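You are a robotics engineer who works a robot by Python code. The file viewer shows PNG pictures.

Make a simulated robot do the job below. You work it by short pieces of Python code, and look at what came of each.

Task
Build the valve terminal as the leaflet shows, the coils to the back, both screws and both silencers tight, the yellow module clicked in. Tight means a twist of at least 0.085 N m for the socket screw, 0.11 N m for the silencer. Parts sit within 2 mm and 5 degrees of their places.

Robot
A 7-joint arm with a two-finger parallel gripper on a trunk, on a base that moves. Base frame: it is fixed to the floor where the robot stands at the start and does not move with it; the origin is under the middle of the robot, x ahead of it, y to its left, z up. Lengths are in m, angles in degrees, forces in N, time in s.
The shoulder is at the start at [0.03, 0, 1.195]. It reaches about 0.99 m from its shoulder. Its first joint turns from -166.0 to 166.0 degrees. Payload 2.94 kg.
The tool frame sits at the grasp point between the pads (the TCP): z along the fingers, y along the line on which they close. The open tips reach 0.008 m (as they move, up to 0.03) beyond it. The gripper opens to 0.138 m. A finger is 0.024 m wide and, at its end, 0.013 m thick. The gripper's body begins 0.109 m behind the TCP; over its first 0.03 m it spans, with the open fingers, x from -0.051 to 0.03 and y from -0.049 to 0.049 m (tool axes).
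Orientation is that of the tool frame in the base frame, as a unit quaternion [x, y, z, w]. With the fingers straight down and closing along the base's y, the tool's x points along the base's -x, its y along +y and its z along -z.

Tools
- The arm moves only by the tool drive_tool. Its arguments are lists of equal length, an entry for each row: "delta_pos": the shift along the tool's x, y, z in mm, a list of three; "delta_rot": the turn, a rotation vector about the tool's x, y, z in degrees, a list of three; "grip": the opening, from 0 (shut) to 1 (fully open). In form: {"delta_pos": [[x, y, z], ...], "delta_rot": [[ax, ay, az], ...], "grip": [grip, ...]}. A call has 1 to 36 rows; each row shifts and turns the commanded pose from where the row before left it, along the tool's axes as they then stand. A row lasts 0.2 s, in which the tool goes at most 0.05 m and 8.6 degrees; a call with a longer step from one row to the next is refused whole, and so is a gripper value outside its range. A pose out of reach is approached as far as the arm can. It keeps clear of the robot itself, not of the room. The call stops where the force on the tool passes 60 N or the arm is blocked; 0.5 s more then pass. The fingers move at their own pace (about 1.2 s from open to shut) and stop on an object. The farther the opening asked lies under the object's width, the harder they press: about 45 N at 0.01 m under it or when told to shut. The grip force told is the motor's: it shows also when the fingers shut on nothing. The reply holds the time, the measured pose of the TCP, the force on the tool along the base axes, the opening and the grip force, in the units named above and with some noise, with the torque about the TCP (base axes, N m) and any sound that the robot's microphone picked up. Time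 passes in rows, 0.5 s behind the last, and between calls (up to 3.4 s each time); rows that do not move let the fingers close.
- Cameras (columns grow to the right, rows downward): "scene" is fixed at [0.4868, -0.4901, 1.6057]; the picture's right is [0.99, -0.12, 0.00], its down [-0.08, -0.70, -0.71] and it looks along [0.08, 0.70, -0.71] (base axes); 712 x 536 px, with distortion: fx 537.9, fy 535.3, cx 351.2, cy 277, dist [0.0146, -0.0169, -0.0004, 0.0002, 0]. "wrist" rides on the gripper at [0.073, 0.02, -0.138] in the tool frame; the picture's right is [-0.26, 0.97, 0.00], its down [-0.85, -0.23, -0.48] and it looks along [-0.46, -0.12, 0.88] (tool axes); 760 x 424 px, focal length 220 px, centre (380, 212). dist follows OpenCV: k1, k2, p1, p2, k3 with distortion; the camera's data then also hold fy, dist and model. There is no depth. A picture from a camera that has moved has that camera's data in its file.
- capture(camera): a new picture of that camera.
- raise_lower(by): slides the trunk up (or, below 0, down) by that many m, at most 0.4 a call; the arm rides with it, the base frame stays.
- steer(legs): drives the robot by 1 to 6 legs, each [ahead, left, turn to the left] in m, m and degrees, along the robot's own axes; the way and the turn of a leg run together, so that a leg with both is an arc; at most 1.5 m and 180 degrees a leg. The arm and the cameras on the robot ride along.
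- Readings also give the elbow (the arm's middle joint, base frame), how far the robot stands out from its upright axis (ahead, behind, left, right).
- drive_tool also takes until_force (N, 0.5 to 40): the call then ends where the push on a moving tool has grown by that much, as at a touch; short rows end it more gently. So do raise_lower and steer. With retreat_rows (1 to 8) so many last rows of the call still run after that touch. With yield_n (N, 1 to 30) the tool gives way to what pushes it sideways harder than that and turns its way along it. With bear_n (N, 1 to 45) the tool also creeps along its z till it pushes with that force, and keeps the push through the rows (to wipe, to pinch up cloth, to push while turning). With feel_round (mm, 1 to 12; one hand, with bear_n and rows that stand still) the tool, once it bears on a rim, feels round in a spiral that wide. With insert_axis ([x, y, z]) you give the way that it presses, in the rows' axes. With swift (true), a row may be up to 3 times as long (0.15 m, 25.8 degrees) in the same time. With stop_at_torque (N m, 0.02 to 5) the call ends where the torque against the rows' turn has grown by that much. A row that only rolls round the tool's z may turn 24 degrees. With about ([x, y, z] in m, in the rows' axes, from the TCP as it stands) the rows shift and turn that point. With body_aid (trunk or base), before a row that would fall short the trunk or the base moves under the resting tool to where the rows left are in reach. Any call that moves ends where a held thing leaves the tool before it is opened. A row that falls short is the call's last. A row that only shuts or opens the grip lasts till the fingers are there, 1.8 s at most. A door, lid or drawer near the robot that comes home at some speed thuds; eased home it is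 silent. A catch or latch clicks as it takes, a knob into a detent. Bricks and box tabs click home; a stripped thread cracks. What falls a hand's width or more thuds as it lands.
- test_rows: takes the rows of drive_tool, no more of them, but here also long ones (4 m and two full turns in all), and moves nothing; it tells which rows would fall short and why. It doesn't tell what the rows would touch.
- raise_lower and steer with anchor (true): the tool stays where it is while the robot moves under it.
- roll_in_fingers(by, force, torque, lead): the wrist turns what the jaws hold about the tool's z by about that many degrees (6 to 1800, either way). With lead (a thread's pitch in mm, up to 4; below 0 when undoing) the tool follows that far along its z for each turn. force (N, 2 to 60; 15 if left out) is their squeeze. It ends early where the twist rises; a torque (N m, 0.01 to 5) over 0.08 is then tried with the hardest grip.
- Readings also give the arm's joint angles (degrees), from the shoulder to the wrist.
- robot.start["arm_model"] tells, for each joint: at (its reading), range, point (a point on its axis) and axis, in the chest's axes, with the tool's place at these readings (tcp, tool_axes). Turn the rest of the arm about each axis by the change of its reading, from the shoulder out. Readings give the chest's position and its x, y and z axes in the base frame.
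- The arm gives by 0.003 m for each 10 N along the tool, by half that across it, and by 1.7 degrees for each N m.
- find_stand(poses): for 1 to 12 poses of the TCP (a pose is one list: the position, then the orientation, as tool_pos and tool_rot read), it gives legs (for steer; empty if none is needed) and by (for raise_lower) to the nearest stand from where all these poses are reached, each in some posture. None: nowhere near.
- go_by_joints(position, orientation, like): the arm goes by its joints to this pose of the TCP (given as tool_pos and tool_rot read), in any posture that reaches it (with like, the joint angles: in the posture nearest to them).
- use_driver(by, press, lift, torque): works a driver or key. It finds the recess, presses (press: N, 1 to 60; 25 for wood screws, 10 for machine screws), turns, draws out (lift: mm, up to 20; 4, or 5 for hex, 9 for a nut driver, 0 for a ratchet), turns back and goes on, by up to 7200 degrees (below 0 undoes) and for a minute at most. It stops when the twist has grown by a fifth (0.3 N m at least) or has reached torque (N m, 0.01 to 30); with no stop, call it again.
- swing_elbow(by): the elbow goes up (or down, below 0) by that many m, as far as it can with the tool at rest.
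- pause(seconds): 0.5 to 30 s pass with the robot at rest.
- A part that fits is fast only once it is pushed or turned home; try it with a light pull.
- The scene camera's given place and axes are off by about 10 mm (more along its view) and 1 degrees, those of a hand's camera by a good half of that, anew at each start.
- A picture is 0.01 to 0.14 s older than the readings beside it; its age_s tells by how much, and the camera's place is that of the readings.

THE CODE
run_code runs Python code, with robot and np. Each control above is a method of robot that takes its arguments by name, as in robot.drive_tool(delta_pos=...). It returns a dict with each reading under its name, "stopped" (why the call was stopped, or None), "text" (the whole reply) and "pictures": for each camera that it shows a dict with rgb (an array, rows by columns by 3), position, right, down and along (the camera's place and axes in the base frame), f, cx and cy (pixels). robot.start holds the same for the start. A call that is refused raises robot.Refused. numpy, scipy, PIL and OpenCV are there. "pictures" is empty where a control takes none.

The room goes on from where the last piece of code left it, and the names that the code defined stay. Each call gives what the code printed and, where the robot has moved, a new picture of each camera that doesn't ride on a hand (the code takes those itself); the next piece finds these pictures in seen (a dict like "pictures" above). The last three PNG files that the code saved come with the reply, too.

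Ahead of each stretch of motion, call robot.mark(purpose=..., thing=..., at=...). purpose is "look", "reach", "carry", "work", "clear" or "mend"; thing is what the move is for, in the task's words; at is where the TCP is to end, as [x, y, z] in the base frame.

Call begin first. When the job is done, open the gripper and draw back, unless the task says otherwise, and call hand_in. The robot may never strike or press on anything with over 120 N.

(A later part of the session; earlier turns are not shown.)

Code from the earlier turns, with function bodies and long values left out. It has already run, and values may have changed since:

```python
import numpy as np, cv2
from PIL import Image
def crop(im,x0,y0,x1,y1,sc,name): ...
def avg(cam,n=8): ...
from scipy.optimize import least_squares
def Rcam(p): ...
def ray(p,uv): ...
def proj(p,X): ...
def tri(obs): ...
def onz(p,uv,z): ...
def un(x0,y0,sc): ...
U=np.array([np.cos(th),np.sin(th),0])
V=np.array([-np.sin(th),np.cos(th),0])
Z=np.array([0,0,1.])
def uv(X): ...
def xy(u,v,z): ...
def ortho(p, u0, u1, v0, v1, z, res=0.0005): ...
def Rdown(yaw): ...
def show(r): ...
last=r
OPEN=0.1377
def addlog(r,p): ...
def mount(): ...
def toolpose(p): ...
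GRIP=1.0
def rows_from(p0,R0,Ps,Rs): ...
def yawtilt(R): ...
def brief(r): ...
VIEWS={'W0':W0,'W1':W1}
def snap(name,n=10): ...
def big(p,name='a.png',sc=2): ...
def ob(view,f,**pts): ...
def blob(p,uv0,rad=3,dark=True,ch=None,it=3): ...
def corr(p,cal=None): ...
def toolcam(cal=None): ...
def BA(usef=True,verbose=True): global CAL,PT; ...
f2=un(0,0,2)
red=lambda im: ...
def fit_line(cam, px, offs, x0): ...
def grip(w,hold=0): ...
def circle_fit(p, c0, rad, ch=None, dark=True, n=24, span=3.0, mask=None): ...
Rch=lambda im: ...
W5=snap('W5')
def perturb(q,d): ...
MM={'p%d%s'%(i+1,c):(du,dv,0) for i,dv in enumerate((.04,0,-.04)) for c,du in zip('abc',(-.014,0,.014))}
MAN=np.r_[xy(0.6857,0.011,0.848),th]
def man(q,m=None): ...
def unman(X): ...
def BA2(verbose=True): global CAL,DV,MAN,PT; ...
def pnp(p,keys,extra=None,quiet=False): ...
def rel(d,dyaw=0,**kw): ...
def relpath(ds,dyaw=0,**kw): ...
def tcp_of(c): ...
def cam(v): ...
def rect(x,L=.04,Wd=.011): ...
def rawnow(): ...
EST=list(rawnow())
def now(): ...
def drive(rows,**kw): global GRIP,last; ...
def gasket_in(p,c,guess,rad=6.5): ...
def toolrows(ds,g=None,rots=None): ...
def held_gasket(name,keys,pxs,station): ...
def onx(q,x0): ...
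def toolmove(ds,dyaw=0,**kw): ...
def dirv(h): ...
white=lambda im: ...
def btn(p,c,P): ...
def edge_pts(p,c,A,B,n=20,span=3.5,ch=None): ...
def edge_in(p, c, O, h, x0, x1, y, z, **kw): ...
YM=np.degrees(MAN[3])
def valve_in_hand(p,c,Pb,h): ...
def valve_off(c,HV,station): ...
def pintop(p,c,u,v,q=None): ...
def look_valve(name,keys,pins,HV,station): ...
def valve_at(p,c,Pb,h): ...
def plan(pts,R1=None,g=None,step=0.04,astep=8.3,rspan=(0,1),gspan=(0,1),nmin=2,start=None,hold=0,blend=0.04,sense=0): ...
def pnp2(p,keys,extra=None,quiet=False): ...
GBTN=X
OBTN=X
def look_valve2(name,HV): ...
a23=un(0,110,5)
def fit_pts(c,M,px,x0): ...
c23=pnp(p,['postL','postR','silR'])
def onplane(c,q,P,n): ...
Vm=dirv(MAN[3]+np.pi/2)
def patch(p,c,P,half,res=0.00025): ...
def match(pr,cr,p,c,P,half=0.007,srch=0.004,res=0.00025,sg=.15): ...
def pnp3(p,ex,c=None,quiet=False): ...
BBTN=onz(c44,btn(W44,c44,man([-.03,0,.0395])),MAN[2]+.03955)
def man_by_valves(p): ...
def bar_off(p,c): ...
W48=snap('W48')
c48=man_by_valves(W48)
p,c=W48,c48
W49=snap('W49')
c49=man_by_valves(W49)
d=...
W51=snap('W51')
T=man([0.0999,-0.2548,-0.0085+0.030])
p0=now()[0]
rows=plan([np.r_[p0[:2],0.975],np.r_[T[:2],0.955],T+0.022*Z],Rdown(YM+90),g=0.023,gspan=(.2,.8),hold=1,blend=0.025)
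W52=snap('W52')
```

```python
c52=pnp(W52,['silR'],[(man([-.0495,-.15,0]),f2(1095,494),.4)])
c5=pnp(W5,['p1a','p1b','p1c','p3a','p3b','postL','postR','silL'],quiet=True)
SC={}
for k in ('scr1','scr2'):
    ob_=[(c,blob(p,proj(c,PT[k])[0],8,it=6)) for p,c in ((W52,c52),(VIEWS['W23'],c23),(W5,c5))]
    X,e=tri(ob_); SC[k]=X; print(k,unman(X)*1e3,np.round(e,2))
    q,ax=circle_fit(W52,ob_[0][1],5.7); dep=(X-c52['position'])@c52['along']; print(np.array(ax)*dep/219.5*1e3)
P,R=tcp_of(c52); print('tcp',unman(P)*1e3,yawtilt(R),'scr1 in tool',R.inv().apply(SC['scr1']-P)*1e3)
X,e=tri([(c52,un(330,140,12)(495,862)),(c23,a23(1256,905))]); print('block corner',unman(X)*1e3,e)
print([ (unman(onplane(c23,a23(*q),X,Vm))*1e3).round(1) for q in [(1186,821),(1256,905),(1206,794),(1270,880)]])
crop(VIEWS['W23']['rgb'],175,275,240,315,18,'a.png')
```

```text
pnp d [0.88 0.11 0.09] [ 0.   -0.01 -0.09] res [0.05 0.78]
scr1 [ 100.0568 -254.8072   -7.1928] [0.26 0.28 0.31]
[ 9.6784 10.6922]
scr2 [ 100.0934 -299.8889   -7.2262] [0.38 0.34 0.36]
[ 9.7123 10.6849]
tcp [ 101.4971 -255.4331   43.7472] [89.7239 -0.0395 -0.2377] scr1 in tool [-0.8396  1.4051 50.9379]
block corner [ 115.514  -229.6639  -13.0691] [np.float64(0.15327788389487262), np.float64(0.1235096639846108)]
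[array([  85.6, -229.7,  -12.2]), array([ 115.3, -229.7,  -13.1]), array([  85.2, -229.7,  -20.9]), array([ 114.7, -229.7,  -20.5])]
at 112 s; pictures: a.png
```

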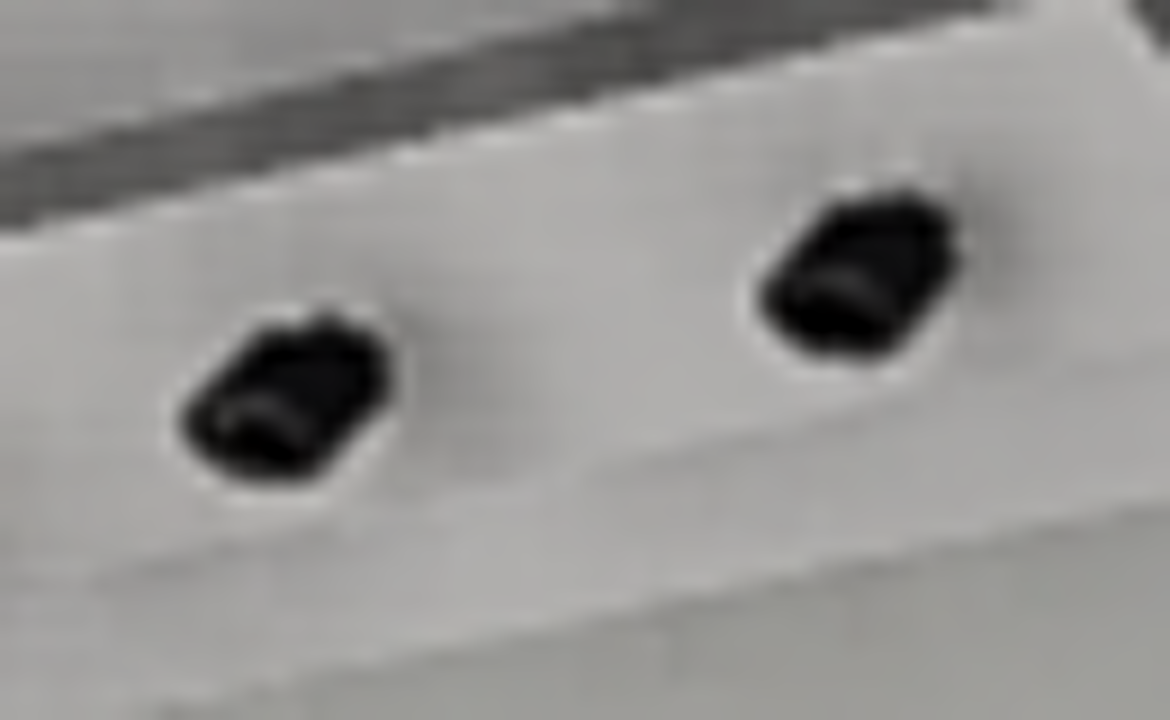

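```python
def cyl_pts(P,r,z0,z1,n=40,ch=0):
    a=np.arange(n)*2*np.pi/n; ring=np.c_[np.cos(a),np.sin(a),np.zeros(n)]
    return np.r_[P+r*ring+z0*Z,P+r*ring+(z1-ch)*Z,P+(r-ch)*ring+z1*Z]
def sil(c,parts,x0,y0,w,ss=8):
    m=np.zeros((w*ss,w*ss),np.uint8)
    for pts in parts:
        q=(proj(c,pts)-[x0,y0]+.5)*ss-.5; hull=cv2.convexHull(np.round(q*16).astype(np.int32)); cv2.fillConvexPoly(m,hull,255,cv2.LINE_8,4)
    return cv2.GaussianBlur(cv2.resize(m.astype(np.float32)/255,(w,w),interpolation=cv2.INTER_AREA),(0,0),0.45)
from scipy.optimize import minimize
for k in SC:
    data=[]
    for p,c in ((W52,c52),(VIEWS['W23'],c23),(W5,c5)):
        q=np.round(proj(c,SC[k])[0]).astype(int)-10; g=p['rgbf'].mean(2)[q[1]:q[1]+21,q[0]:q[0]+21]; bg=np.percentile(g,50)
        data.append((c,q,np.clip((bg*.9-g)/(bg*.9-20),0,1)))
    def cost(x):
        P=man([x[0]*1e-3,x[1]*1e-3,0]); parts=[cyl_pts(P,x[2]*1e-3,x[3]*1e-3,x[4]*1e-3,ch=.0005),cyl_pts(P,.0033,-.0125,x[3]*1e-3)]
        return sum(((sil(c,parts,q[0],q[1],21)-m)**2).sum() for c,q,m in data)
    x0=np.r_[unman(SC[k])[:2]*1e3,5,-10,-4]
    s=minimize(cost,x0,method='Nelder-Mead',options=dict(initial_simplex=np.r_[[x0],x0+np.eye(5)*.8],maxfev=500)); print(k,s.x,s.fun)
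```

```text
scr1 [ 100.1476 -255.1647    4.4893   -8.9671   -3.9981] 11.209693908691406
scr2 [ 100.119  -300.0453    4.4857   -9.2142   -3.7872] 9.458738327026367
at 112 s; pictures: none, as the robot has not moved
```

```python
SC={'scr1':man([.1001,-.2550,-.0066]),'scr2':man([.1001,-.3000,-.0066])}
drive(rel([-0.9,0.25,-23.0],0,step=0.012,g=0.018))
def screw_look(name,ks,k):
    p=snap(name); c=corr(p)
    ex=[(SC[j],blob(p,proj(c,SC[j])[0],8.5,it=6),.15) for j in ks]
    c=pnp(p,['silR'],ex); P,R=tcp_of(c); print('tcp',unman(P)*1e3,yawtilt(R),k,'in tool',R.inv().apply(SC[k]-P)*1e3)
    crop(p['rgb'],330,140,430,240,12,'b.png'); return c
c53=screw_look('W53',['scr1','scr2'],'scr1')
```

```text
t 112.6 uvz [ 0.7808 -0.2441  0.8697] read [ 0.7825 -0.2454  0.8714] yaw/tilt [89.85 -0.06 -0.36] F [ 0.5 -0.1  0.1] M [ 0.02  0.05 -0.01] open 0.0179 gf 0.0 stop None ["joints allow a turn about the tool's z of: [320.0, -90.0]"]
pnp d [ 0.75 -0.05  1.31] [ 0.09 -0.   -0.12] res [0.03 0.11 0.06]
tcp [ 100.3941 -255.2892   20.2118] [89.7329 -0.0558 -0.2714] scr1 in tool [-0.4168  0.268  26.8104]
at 113 s; pictures: scene, b.png
```

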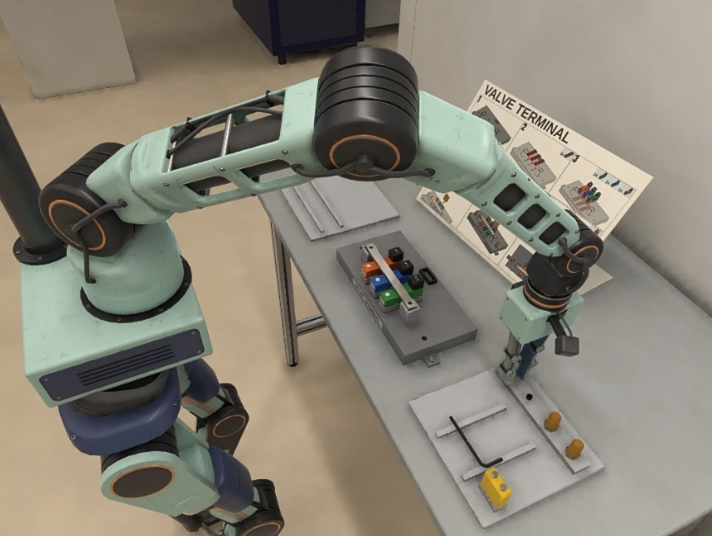

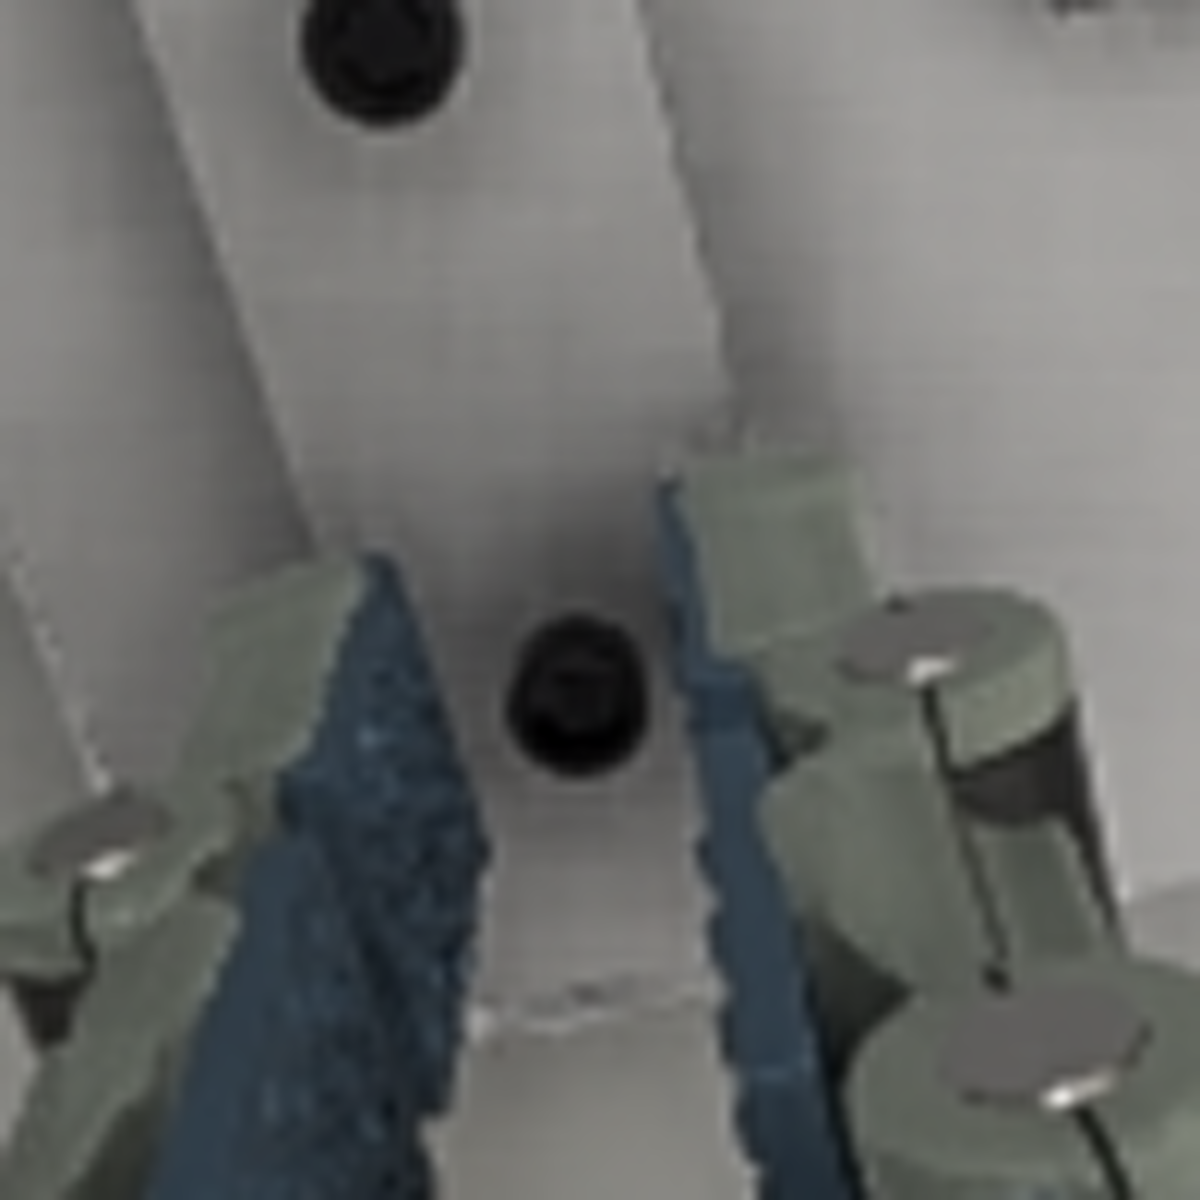

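```python
grip(0.002)
W54=snap('W54'); crop(W54['rgb'],340,150,420,230,12,'c.png')
assert 0.007<last['opening']<0.0105
T=man([-0.006,-0.0803,0.0445+0.0412+0.008])
robot.mark(purpose='carry',thing='first socket screw',at=list(man([-0.006,-0.08,0.078])))
p0=now()[0]
drive(plan([np.r_[p0[:2],0.965],np.r_[T[:2],0.965],T],Rdown(YM+90),hold=1,blend=0.03,step=0.03))
W55=snap('W55'); big(W55); crop(W55['rgb'],340,150,420,230,12,'b.png')
```

```text
t 113.4 uvz [ 0.7807 -0.2441  0.8698] read [ 0.7824 -0.2453  0.8715] yaw/tilt [89.85 -0.04 -0.37] F [-0.6  0.2 -1.1] M [-0.   -0.01  0.  ] open 0.0101 gf 45.1 stop None ['mean force: [-0.09, 0.12, -0.52]', "joints allow a turn about the tool's z of: [320.0, -90.0]"]
t 116.3 uvz [ 0.6765 -0.0666  0.9457] read [ 0.6782 -0.0676  0.9447] yaw/tilt [89.43 -0.19  0.14] F [ 0.   0.  -0.5] M [-0.02 -0.02 -0.01] open 0.0101 gf 44.9 stop None ["joints allow a turn about the tool's z of: [320.0, -130.0]"]
at 116 s; pictures: scene, c.png, a.png, b.png
```

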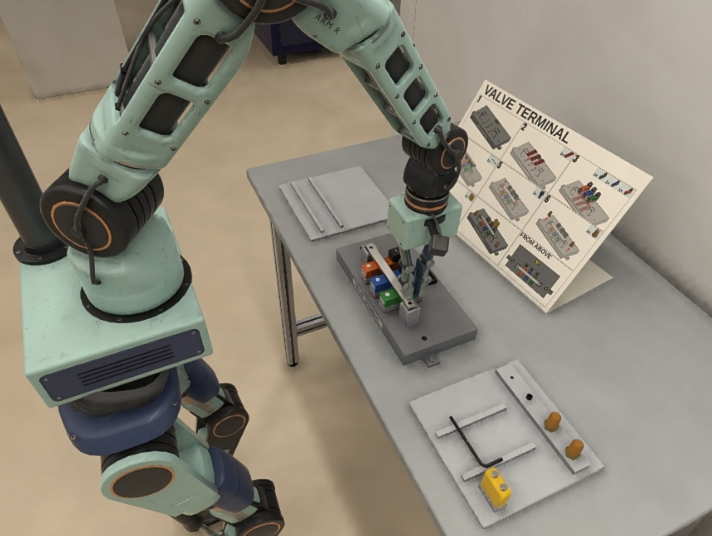

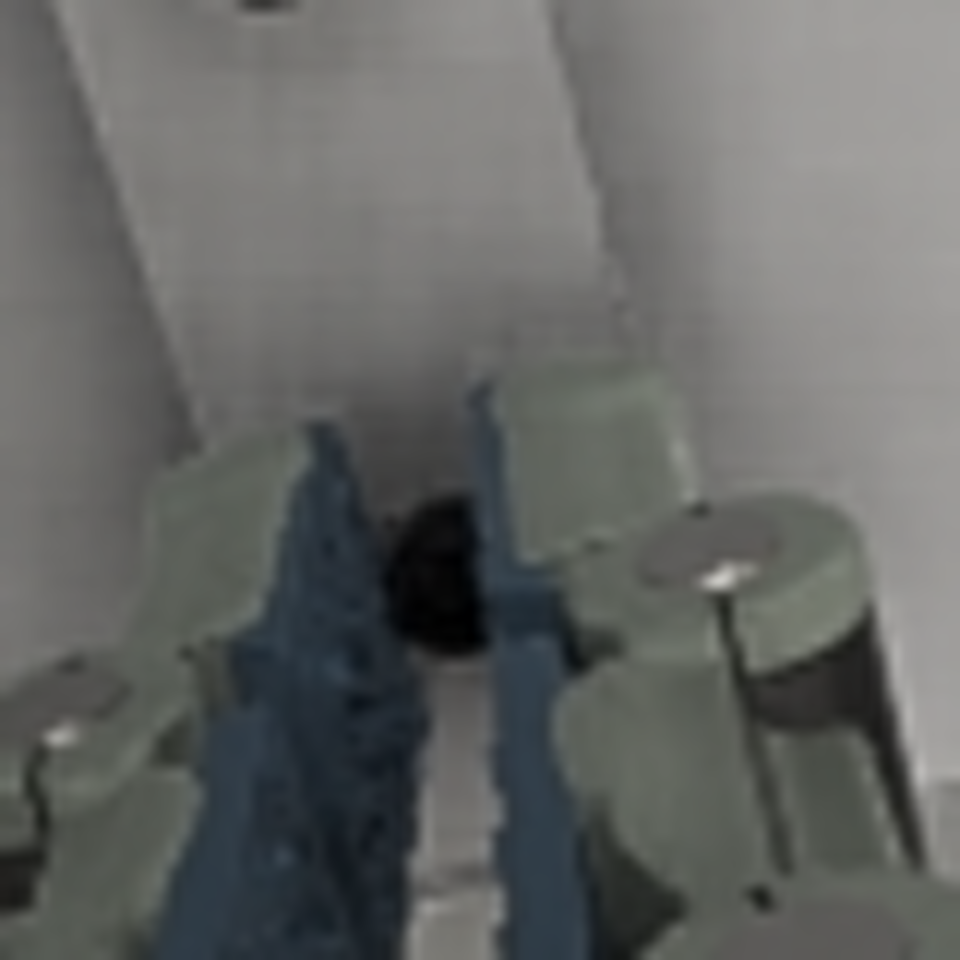

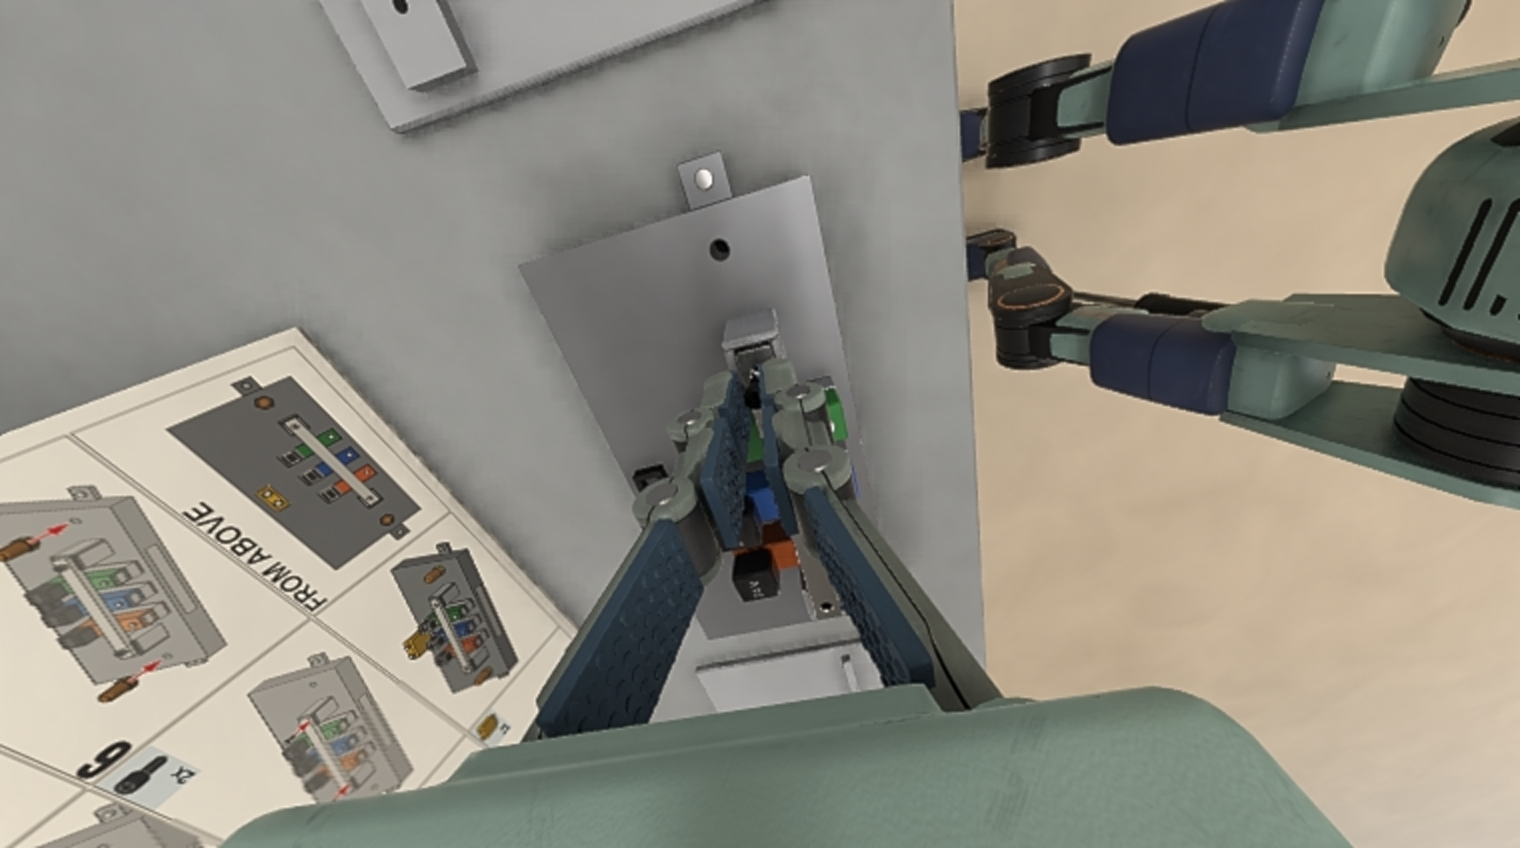

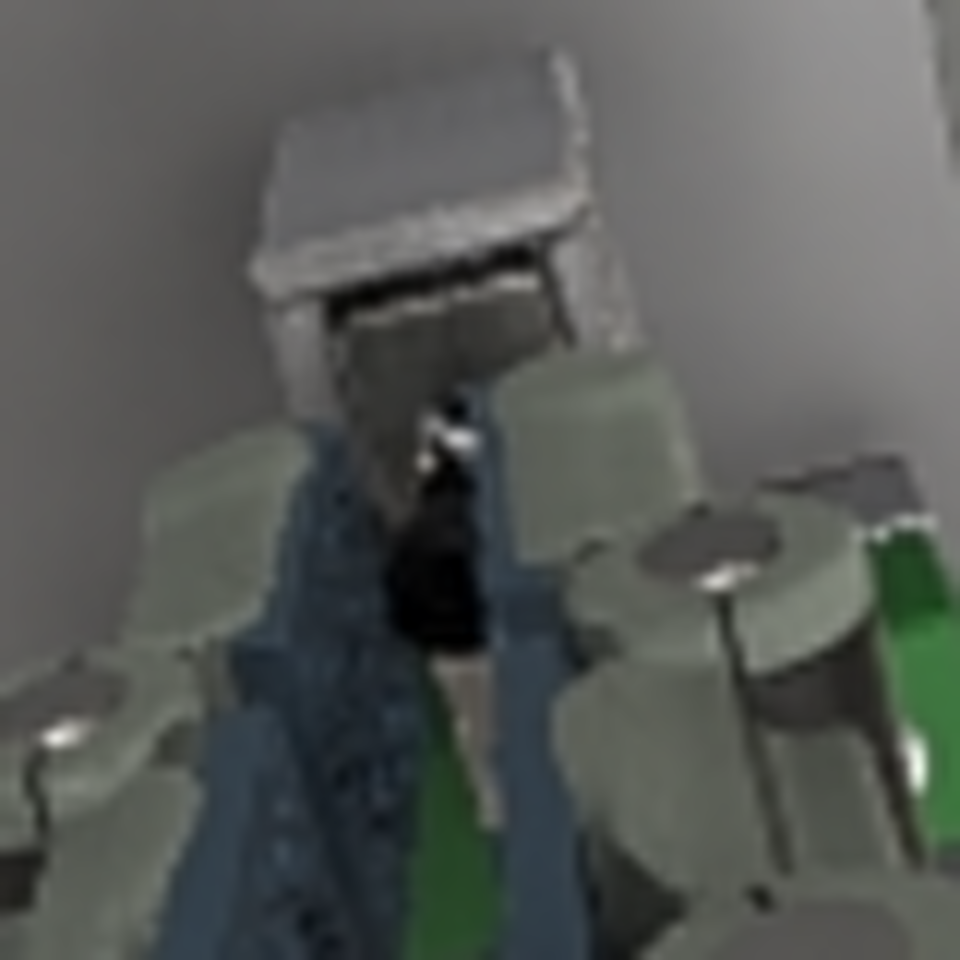

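```python
c51=man_by_valves(W51); b51=un(240,20,4)
q,ax=circle_fit(W51,b51(377,140),7,span=2.5); HR=onz(c51,q,MAN[2]+.0445); print('bar hole R',unman(HR)*1e3,ax, 'ring',unman(onz(c51,b51(375.5,139.5),MAN[2]+.0445))*1e3)
HL=onz(c51,blob(W51,b51(615,952),5),MAN[2]+.0445); print('bar hole L',unman(HL)*1e3)
print('bar edges',edge_in(W51,c51,man([-.006,-.08,.0445]),MAN[3]+np.pi/2,.015,.07,-.008,0,span=2),edge_in(W51,c51,man([-.006,-.08,.0445]),MAN[3]+np.pi/2,.015,.07,.008,0,span=2))
def pnp4(p,ex,lines,quiet=False,c0=None):
    c=corr(p); X=np.array([e[0] for e in ex]);px=np.array([e[1] for e in ex]);sg=np.array([e[2] for e in ex])[:,None]
    cc=pnp3(p,ex,quiet=True); L=[(man(A),man(B),edge_pts(p,cc,man(A),man(B),n=12,span=2.5)) for A,B in lines]
    def lr(cc):
        o=[]
        for A,B,q in L:
            a,b=proj(cc,[A,B]); t=(b-a)/np.linalg.norm(b-a); o.append((q-a)@[-t[1],t[0]])
        return o
    def res(d):
        cc=perturb(c,d); return np.concatenate([((proj(cc,X)-px)/sg).ravel(),d[:3]/.001,d[3:]/.0012]+[o/.45 for o in lr(cc)])
    s=least_squares(res,np.zeros(6),loss='soft_l1',x_scale=.001); d=s.x; cc=perturb(c,d)
    if not quiet: print('pnp d',(uv(d[:3])*1e3).round(2),np.degrees(uv(d[3:])).round(2),'res',np.linalg.norm(proj(cc,X)-px,axis=1).round(2),'lines',[round(float(np.median(o)),2) for o in lr(cc)])
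    return cc
def hole(p,c,P,r,sg=.12):
    q=proj(c,P)[0]; r_=np.linalg.norm(proj(c,P+r*U)[0]-q)*.5+np.linalg.norm(proj(c,P+r*V)[0]-q)*.5
    q=blob(p,q,r_+2,it=6); return (P,(circle_fit(p,q,r_,span=2)[0]+q)/2,sg)
LR=[([-.0495,-.145,0],[-.0495,-.075,0]),([.0997,-.145,0],[.0997,-.04,0]),([.02,-.1498,0],[.095,-.1498,0]),([-.047,-.1498,0],[-.015,-.1498,0])]
def camR(p,useL=True):
    c=corr(p); ex=[hole(p,c,man(MM['silR']),.0046)]
    if useL: ex.append((man([-.006,.0803,.0445]),blob(p,proj(c,man([-.006,.0803,.0445]))[0],3.5),.3))
    return pnp4(p,ex,LR)
c55=camR(W55)
TIP=np.array([-0.4,0.25,41.3])*1e-3
def tip_off(c,H,TIP):
    P,R=tcp_of(c); d=(unman(P+R.apply(TIP))-unman(H))*1e3; print('tip off',d,'tcp',unman(P)*1e3,yawtilt(R)); return d
d=tip_off(c55,HR,TIP)
def overlay(p,c,sets,x0,y0,x1,y1,sc,name,gamma=1):
    im=(255*(p['rgbf'][y0:y1,x0:x1]/255)**gamma).astype(np.uint8); im=cv2.resize(im,None,fx=sc,fy=sc,interpolation=cv2.INTER_CUBIC)
    for pts,col in sets:
        for q in (proj(c,pts)-[x0,y0]+.5)*sc-.5: cv2.circle(im,(int(round(q[0])),int(round(q[1]))),1,col,-1)
    Image.fromarray(im).save(name)
def ring(P,r,n=40): a=np.arange(n)*2*np.pi/n; return P+r*np.c_[np.cos(a),np.sin(a),np.zeros(n)]
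P,R=tcp_of(c55); t=P+R.apply(TIP)
overlay(W55,c55,[(ring(HR,.0033),(0,255,0)),(ring(t,.003),(255,0,0)),(ring(t+.0115*Z,.005),(255,255,0)),(ring(t+.0175*Z,.005),(255,255,0))],360,170,400,212,24,'a.png',.6)
```

```text
pnp d [ 1.34  0.09 -1.49] [-0.   -0.02  0.08] res [0.45 0.59 0.33 0.72] [0.12 0.12 0.15 0.15]
bar hole R [ -6.5629 -79.6509  44.5   ] (12.246550559997559, 15.826467514038086) ring [ -6.3251 -79.7764  44.5   ]
bar hole L [-5.9782 80.1535 44.5   ]
bar edges [-7.1692 -0.5088  0.129 ] [ 8.3351 -0.0027  0.19  ]
pnp d [ 1.31 -0.59 -0.46] [ 0.   -0.   -0.02] res [0.08 0.19] lines [0.02, 0.05, -0.14, 0.01]
tip off [1.5944 0.9342 8.5308] tcp [ -4.5822 -79.2189  94.3286] [89.4175 -0.1902  0.1417]
at 116 s; pictures: a.png
```

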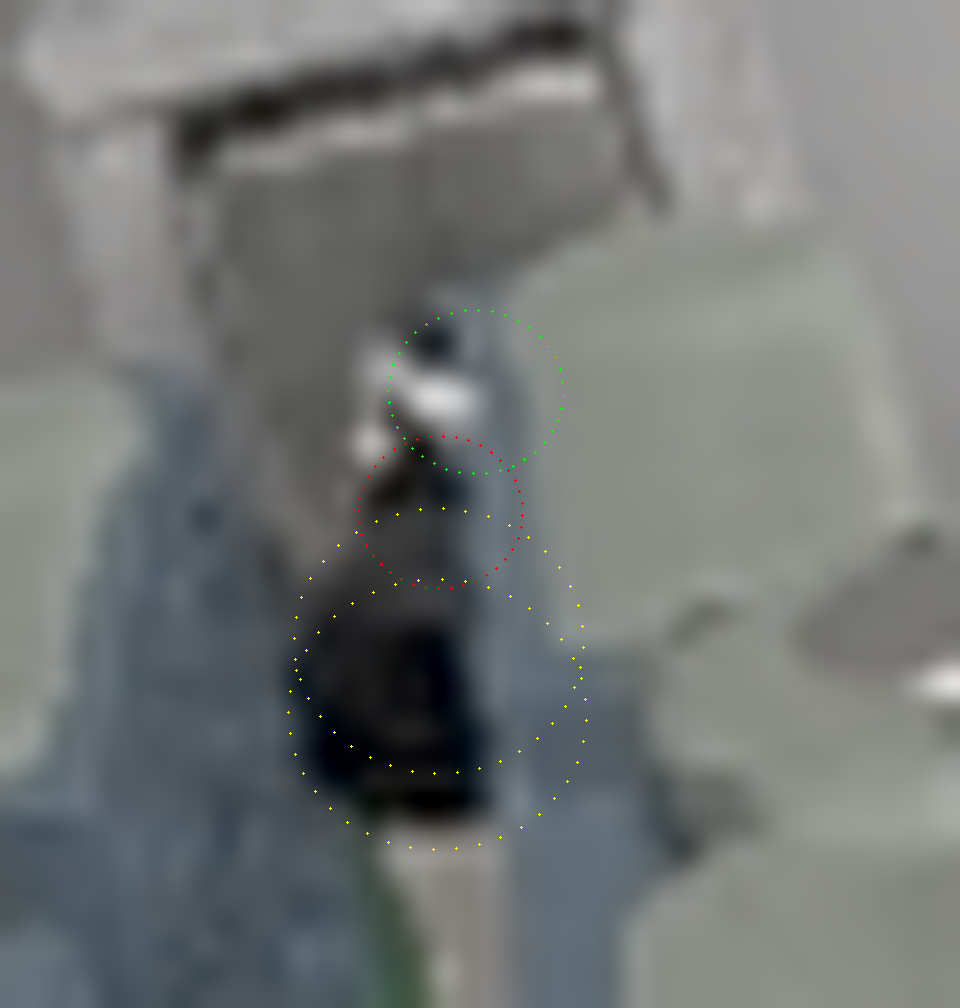

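```python
HR=man([-.00615,-.0798,.0445])
drive(rel([-1.0,-0.55,-6.0],0,step=0.004))
W56=snap('W56'); c56=camR(W56); d=tip_off(c56,HR,TIP)
P,R=tcp_of(c56); t=P+R.apply(TIP)
overlay(W56,c56,[(ring(HR,.0033),(0,255,0)),(ring(t,.003),(255,0,0))],360,170,400,212,24,'a.png',.6)
```

```text
t 117.1 uvz [ 0.6757 -0.071   0.9386] read [ 0.6764 -0.0697  0.9389] yaw/tilt [89.4  -0.16  0.08] F [-0.   0.3  0. ] M [-0.04  0.    0.01] open 0.0101 gf 45.4 stop None ["joints allow a turn about the tool's z of: [330.0, -130.0]"]
pnp d [1.11 2.33 0.39] [ 0.02 -0.01 -0.03] res [0.11 0.19] lines [-0.01, 0.07, -0.13, 0.06]
tip off [ 0.2767 -0.3873  2.2414] tcp [ -5.519  -80.656   88.0399] [89.3737 -0.1466  0.0947]
at 117 s; pictures: scene, a.png
```

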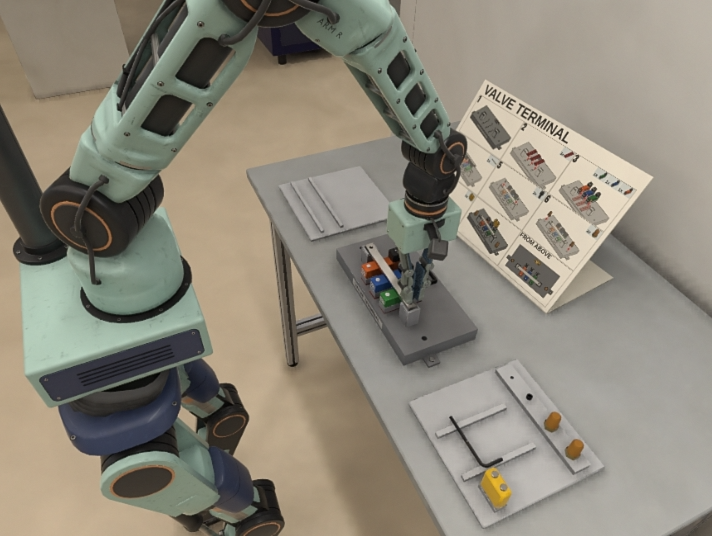

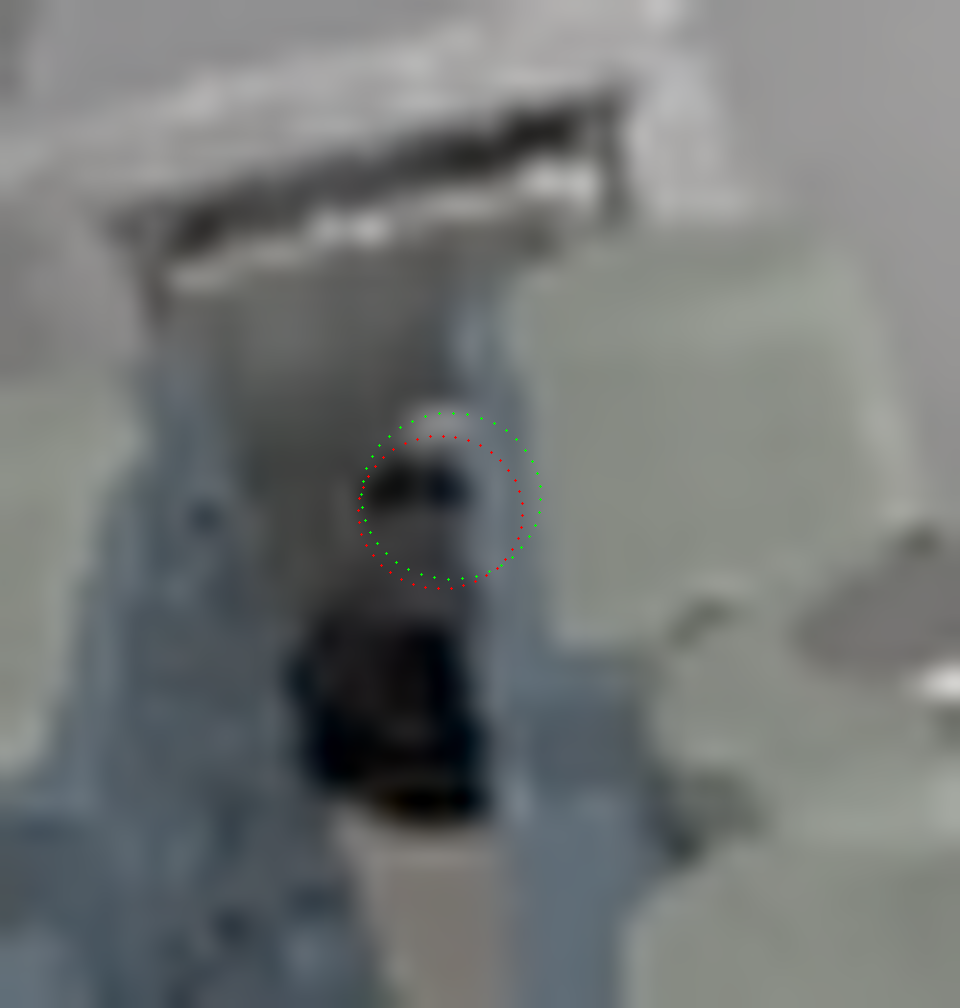

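```python
drive(relpath([[-0.25,0.1,-0.8],[-0.25,0.1,-13.0]],0,step=0.002,blend=0.0004),until_force=3)
W57=snap('W57'); c57=camR(W57); d=tip_off(c57,HR,TIP)
P,R=tcp_of(c57); t=P+R.apply(TIP)
overlay(W57,c57,[(ring(HR,.0033),(0,255,0))],360,170,400,212,24,'a.png',.6)
```

```text
t 119.3 uvz [ 0.6762 -0.0677  0.9295] read [ 0.677  -0.069   0.9288] yaw/tilt [89.38 -0.1   0.04] F [-0.5  0.5  0.4] M [-0.03 -0.03  0.01] open 0.0101 gf 44.4 stop stopped in row 8: the force on the tool changed by as much as was asked; the commanded pose now lies on the row's line, as far along as the tool got ["joints allow a turn about the tool's z of: [330.0, -130.0]", "stopped in row 8: the force on the tool changed by as much as was asked; the commanded pose now lies on the row's line, as far along as the tool got"]
pnp d [ 0.38 -0.43 -0.41] [-0.01  0.    0.04] res [0.13 0.33] lines [-0.01, 0.08, -0.04, -0.02]
tip off [-0.0387  0.1256 -7.6327] tcp [ -5.8633 -80.0954  78.1666] [89.4202 -0.1065  0.0285]
at 119 s; pictures: scene, a.png
```

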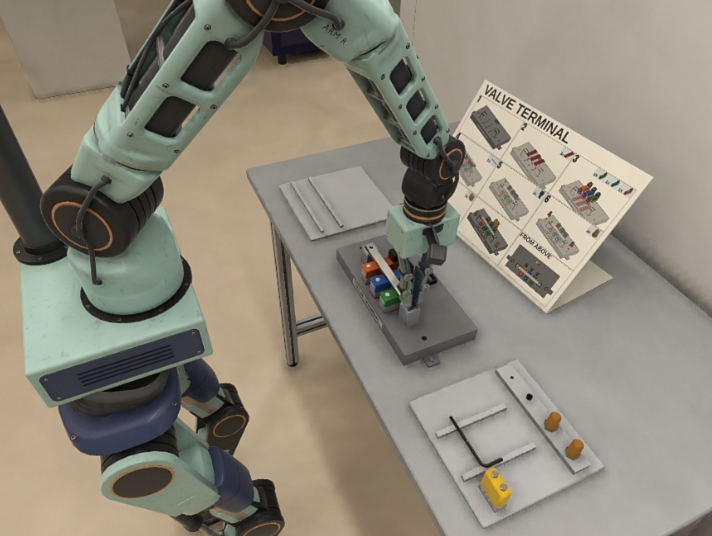

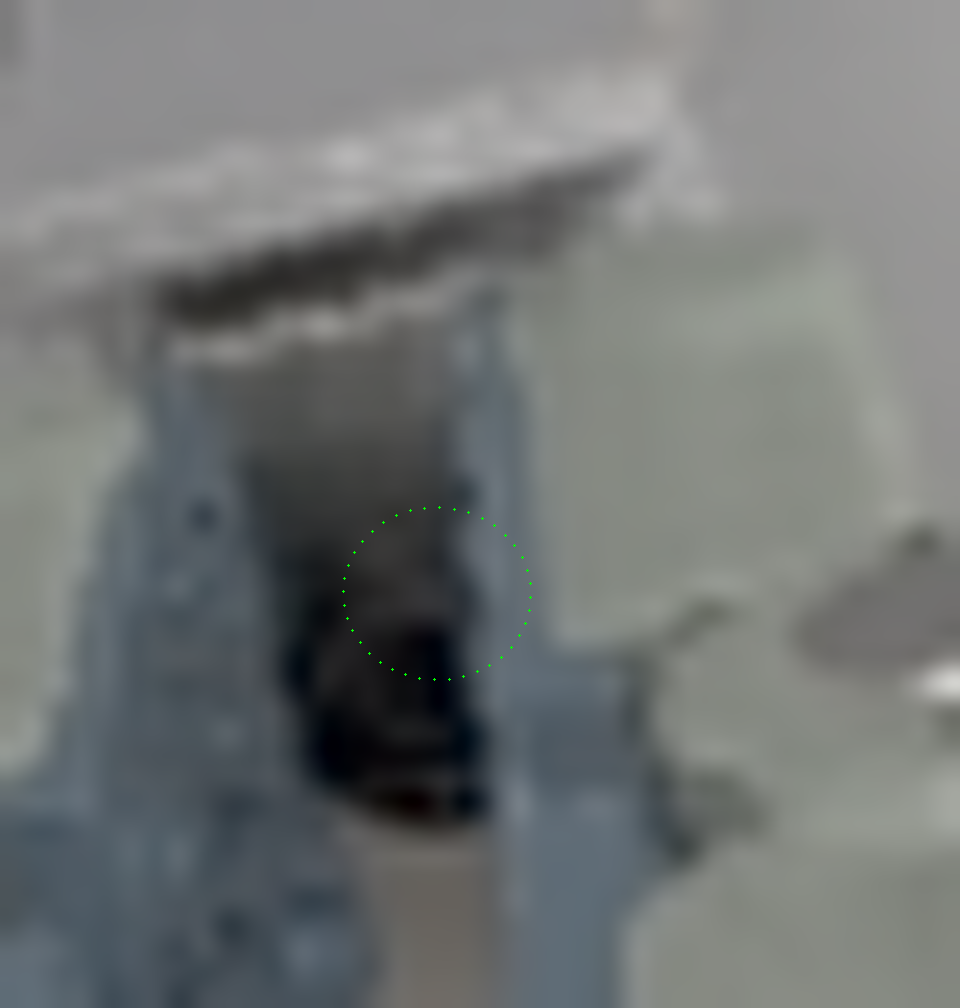

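```python
robot.mark(purpose='work',thing='first socket screw',at=list(man([-0.006,-0.08,0.074])))
def roll(**kw):
    global last,GRIP
    r=robot.roll_in_fingers(**kw); last=r; GRIP=r['opening']/OPEN; EST[0],EST[1]=rawnow(); brief(r); return r
r=roll(by=720,force=15,torque=0.15,lead=1.0)
W58=snap('W58'); big(W58); crop(W58['rgb'],340,150,420,230,12,'b.png')
```

```text
t 143.8 uvz [ 0.6762 -0.0689  0.9269] read [ 0.6766 -0.069   0.9259] yaw/tilt [-90.79  -0.45   0.05] F [ 0.4 -0.1 -0.5] M [-0.01 -0.01  0.01] open 0.0152 gf 0.1 stop None ['mean force: [-0.06, -0.31, -0.12]', 'fingers rolled: 720.0', 'strokes: 5']
at 144 s; pictures: scene, a.png, b.png
```

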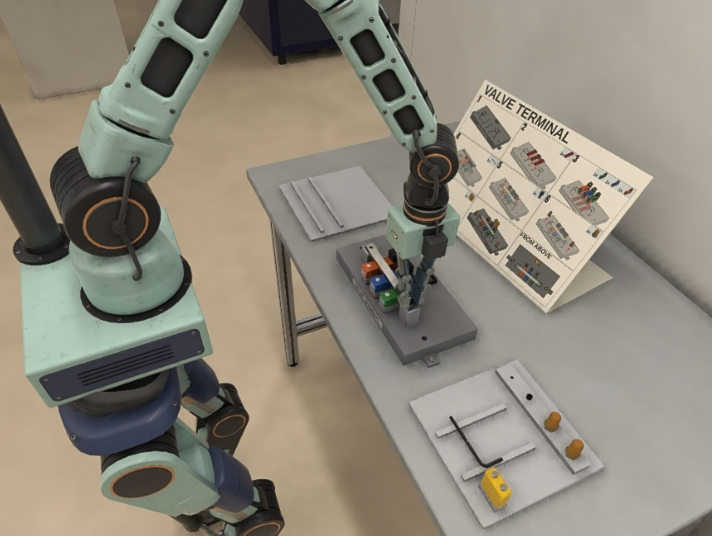

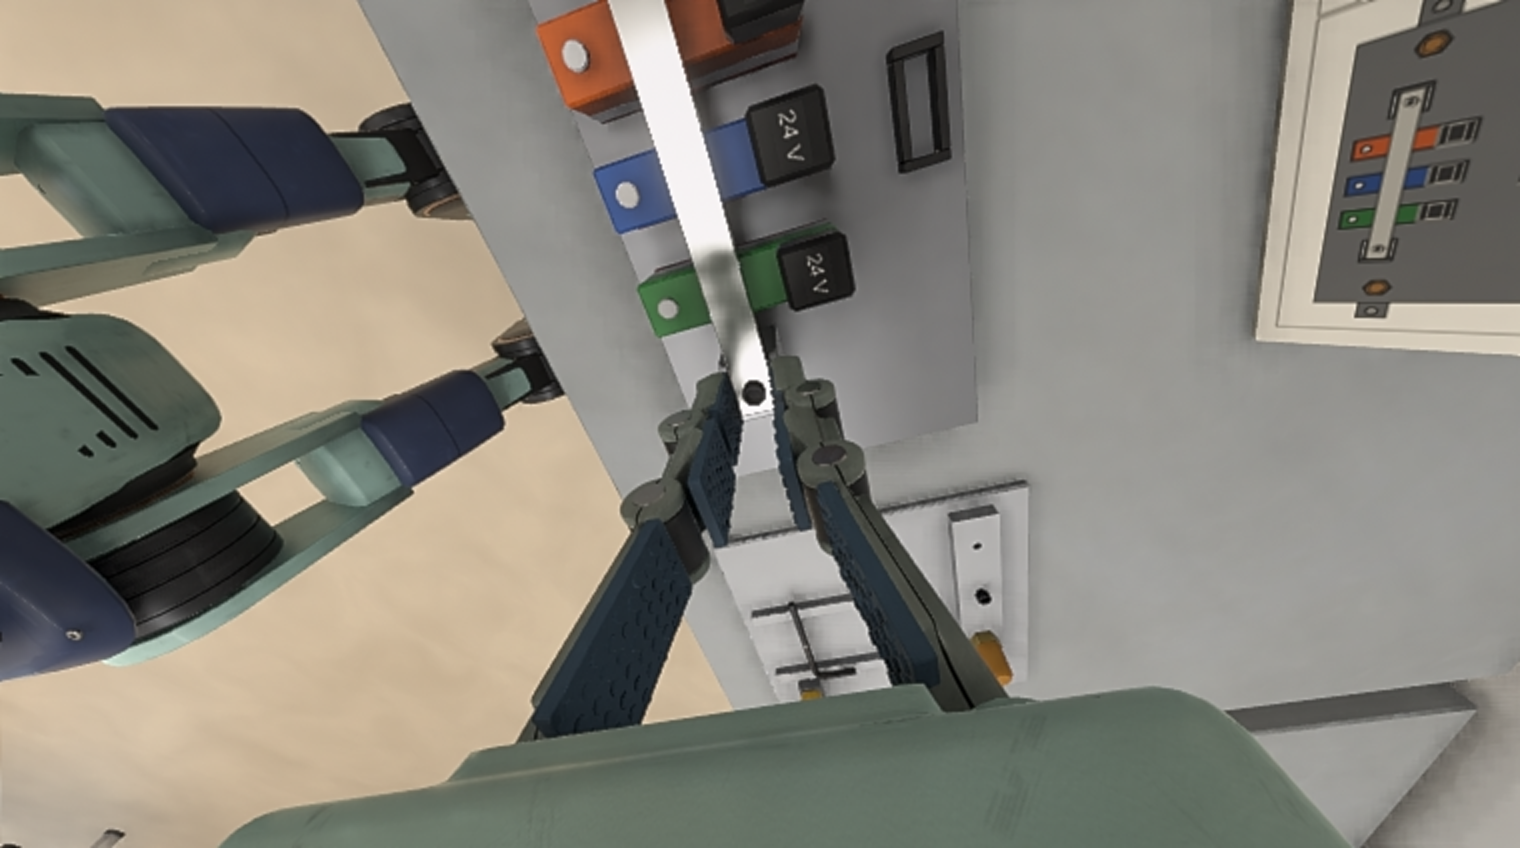

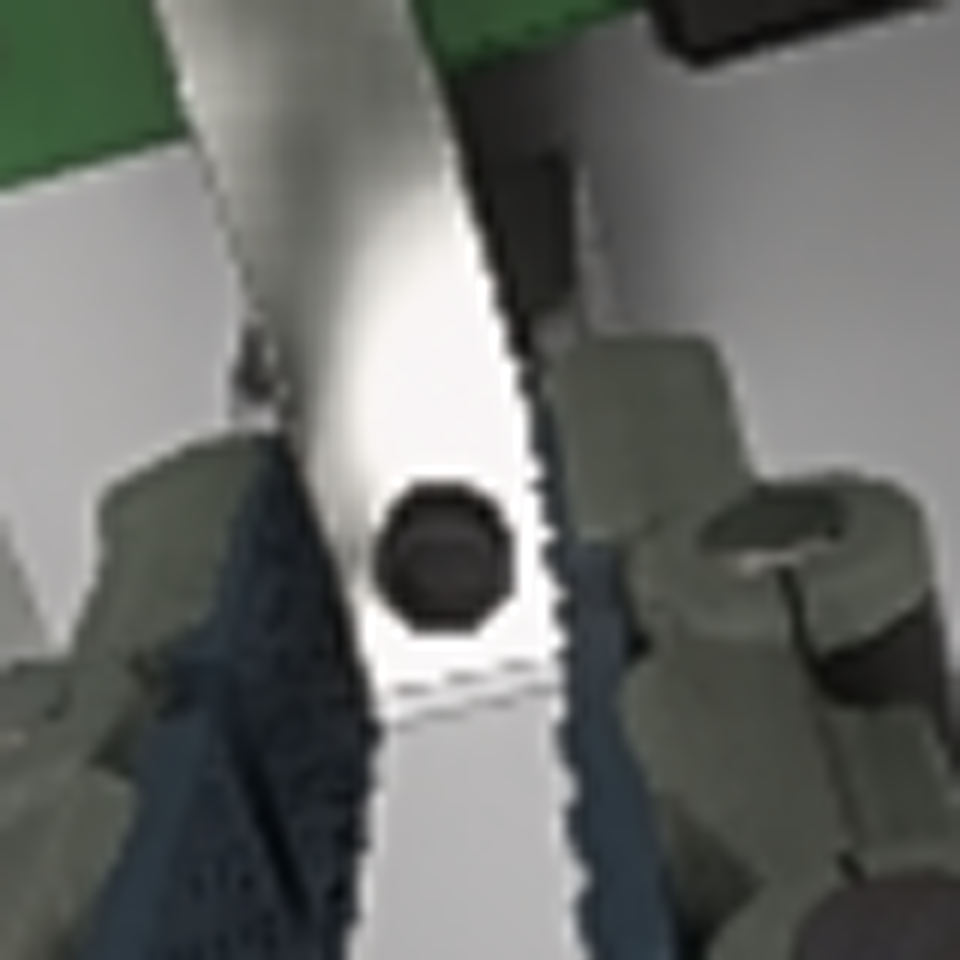

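```python
def camV(p,lines,btns=None):
    c=corr(p); ex=[(P,btn(p,c,P),.25) for P in (btns or (GBTN,BBTN,OBTN))]
    return pnp4(p,ex,lines)
c58=camV(W58,[([.0997,-.145,0],[.0997,-.03,0]),([.05,-.1498,0],[.095,-.1498,0])])
def head_z(p,c,u,v):
    q=blob(p,proj(c,man([u,v,.049]))[0],7.5,it=6); q2,ax=circle_fit(p,q,6,span=1.8)
    for k in (q,q2):
        o,d=ray(c,k); A=man([u,v,0]); t=((A-o)[:2]@d[:2])/(d[:2]@d[:2]); print('head centre',unman(o+t*d)*1e3,np.round(ax,1))
    P,R=tcp_of(c); print('tcp',unman(P)*1e3,yawtilt(R))
head_z(W58,c58,-.006,-.08)
print([ (unman(onz(c58,btn(W58,c58,P),P[2]))*1e3).round(2) for P in (GBTN,BBTN,OBTN)]); print(last['joint angles'])
```

```text
pnp d [ 0.39 -0.45  0.34] [ 0.06 -0.01  0.03] res [0.61 0.88 0.14] lines [-0.07, -0.01]
head centre [ -6.486  -79.8333  49.3368] [11.8 13. ]
head centre [ -6.2422 -79.9178  49.3404] [11.8 13. ]
tcp [ -5.8009 -81.2465  76.2434] [-90.7637  -0.4398   0.1059]
[array([-30.75, -40.45,  39.54]), array([-30.07,   0.62,  39.55]), array([-30.27,  40.37,  39.58])]
[-6.3, 33.3, -19.7, 117.9, 20.1, 32.5, 63.5]
at 144 s; pictures: none, as the robot has not moved
```

```python
r=roll(by=1000,force=15,torque=0.15,lead=1.0)
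print(r['text'])
W59=snap('W59'); big(W59); crop(W59['rgb'],340,150,420,230,12,'b.png')
```

```text
t 179.8 uvz [ 0.6764 -0.0684  0.9235] read [ 0.6762 -0.0688  0.9233] yaw/tilt [-81.27  -0.54  -0.47] F [-0.6 -0.2  0. ] M [-0.01  0.   -0.02] open 0.0152 gf 0.0 stop the twist at the wrist rose to the torque asked for ['mean force: [0.19, -0.1, 0.14]', 'fingers rolled: 770.0', 'strokes: 7', 'stopped: the twist at the wrist rose to the torque asked for']
clock: 179.8
tool_pos: [0.6656, 0.1377, 0.9233]
tool_rot: [0.53, 0.848, -0.006, -0.001]
wrist_force: [-0.5, -0.4, 0.0]
mean force: [0.19, -0.1, 0.14]
moment: [-0.01, 0.0, -0.02]
opening: 0.0152
gripper_force: 0.0
joint angles: [-7.3, 33.6, -20.2, 118.0, 19.9, 32.1, 54.7]
elbow: [0.4551, 0.169, 1.4765]
trunk travel left (down, up): [-0.415, 0.039]
robot x, y, heading: [0.2168, 0.0771, 17.7]
stands out: [0.501, 0.283, 0.283, 0.283]
chest position: [0.2184, 0.0741, 1.1932]
chest axes: [[0.953, 0.3029, -0.0001], [-0.3029, 0.953, 0.0], [0.0001, 0.0, 1.0]]
fingers rolled: 770.0
strokes: 7
stopped: the twist at the wrist rose to the torque asked for
at 180 s; pictures: scene, a.png, b.png
```

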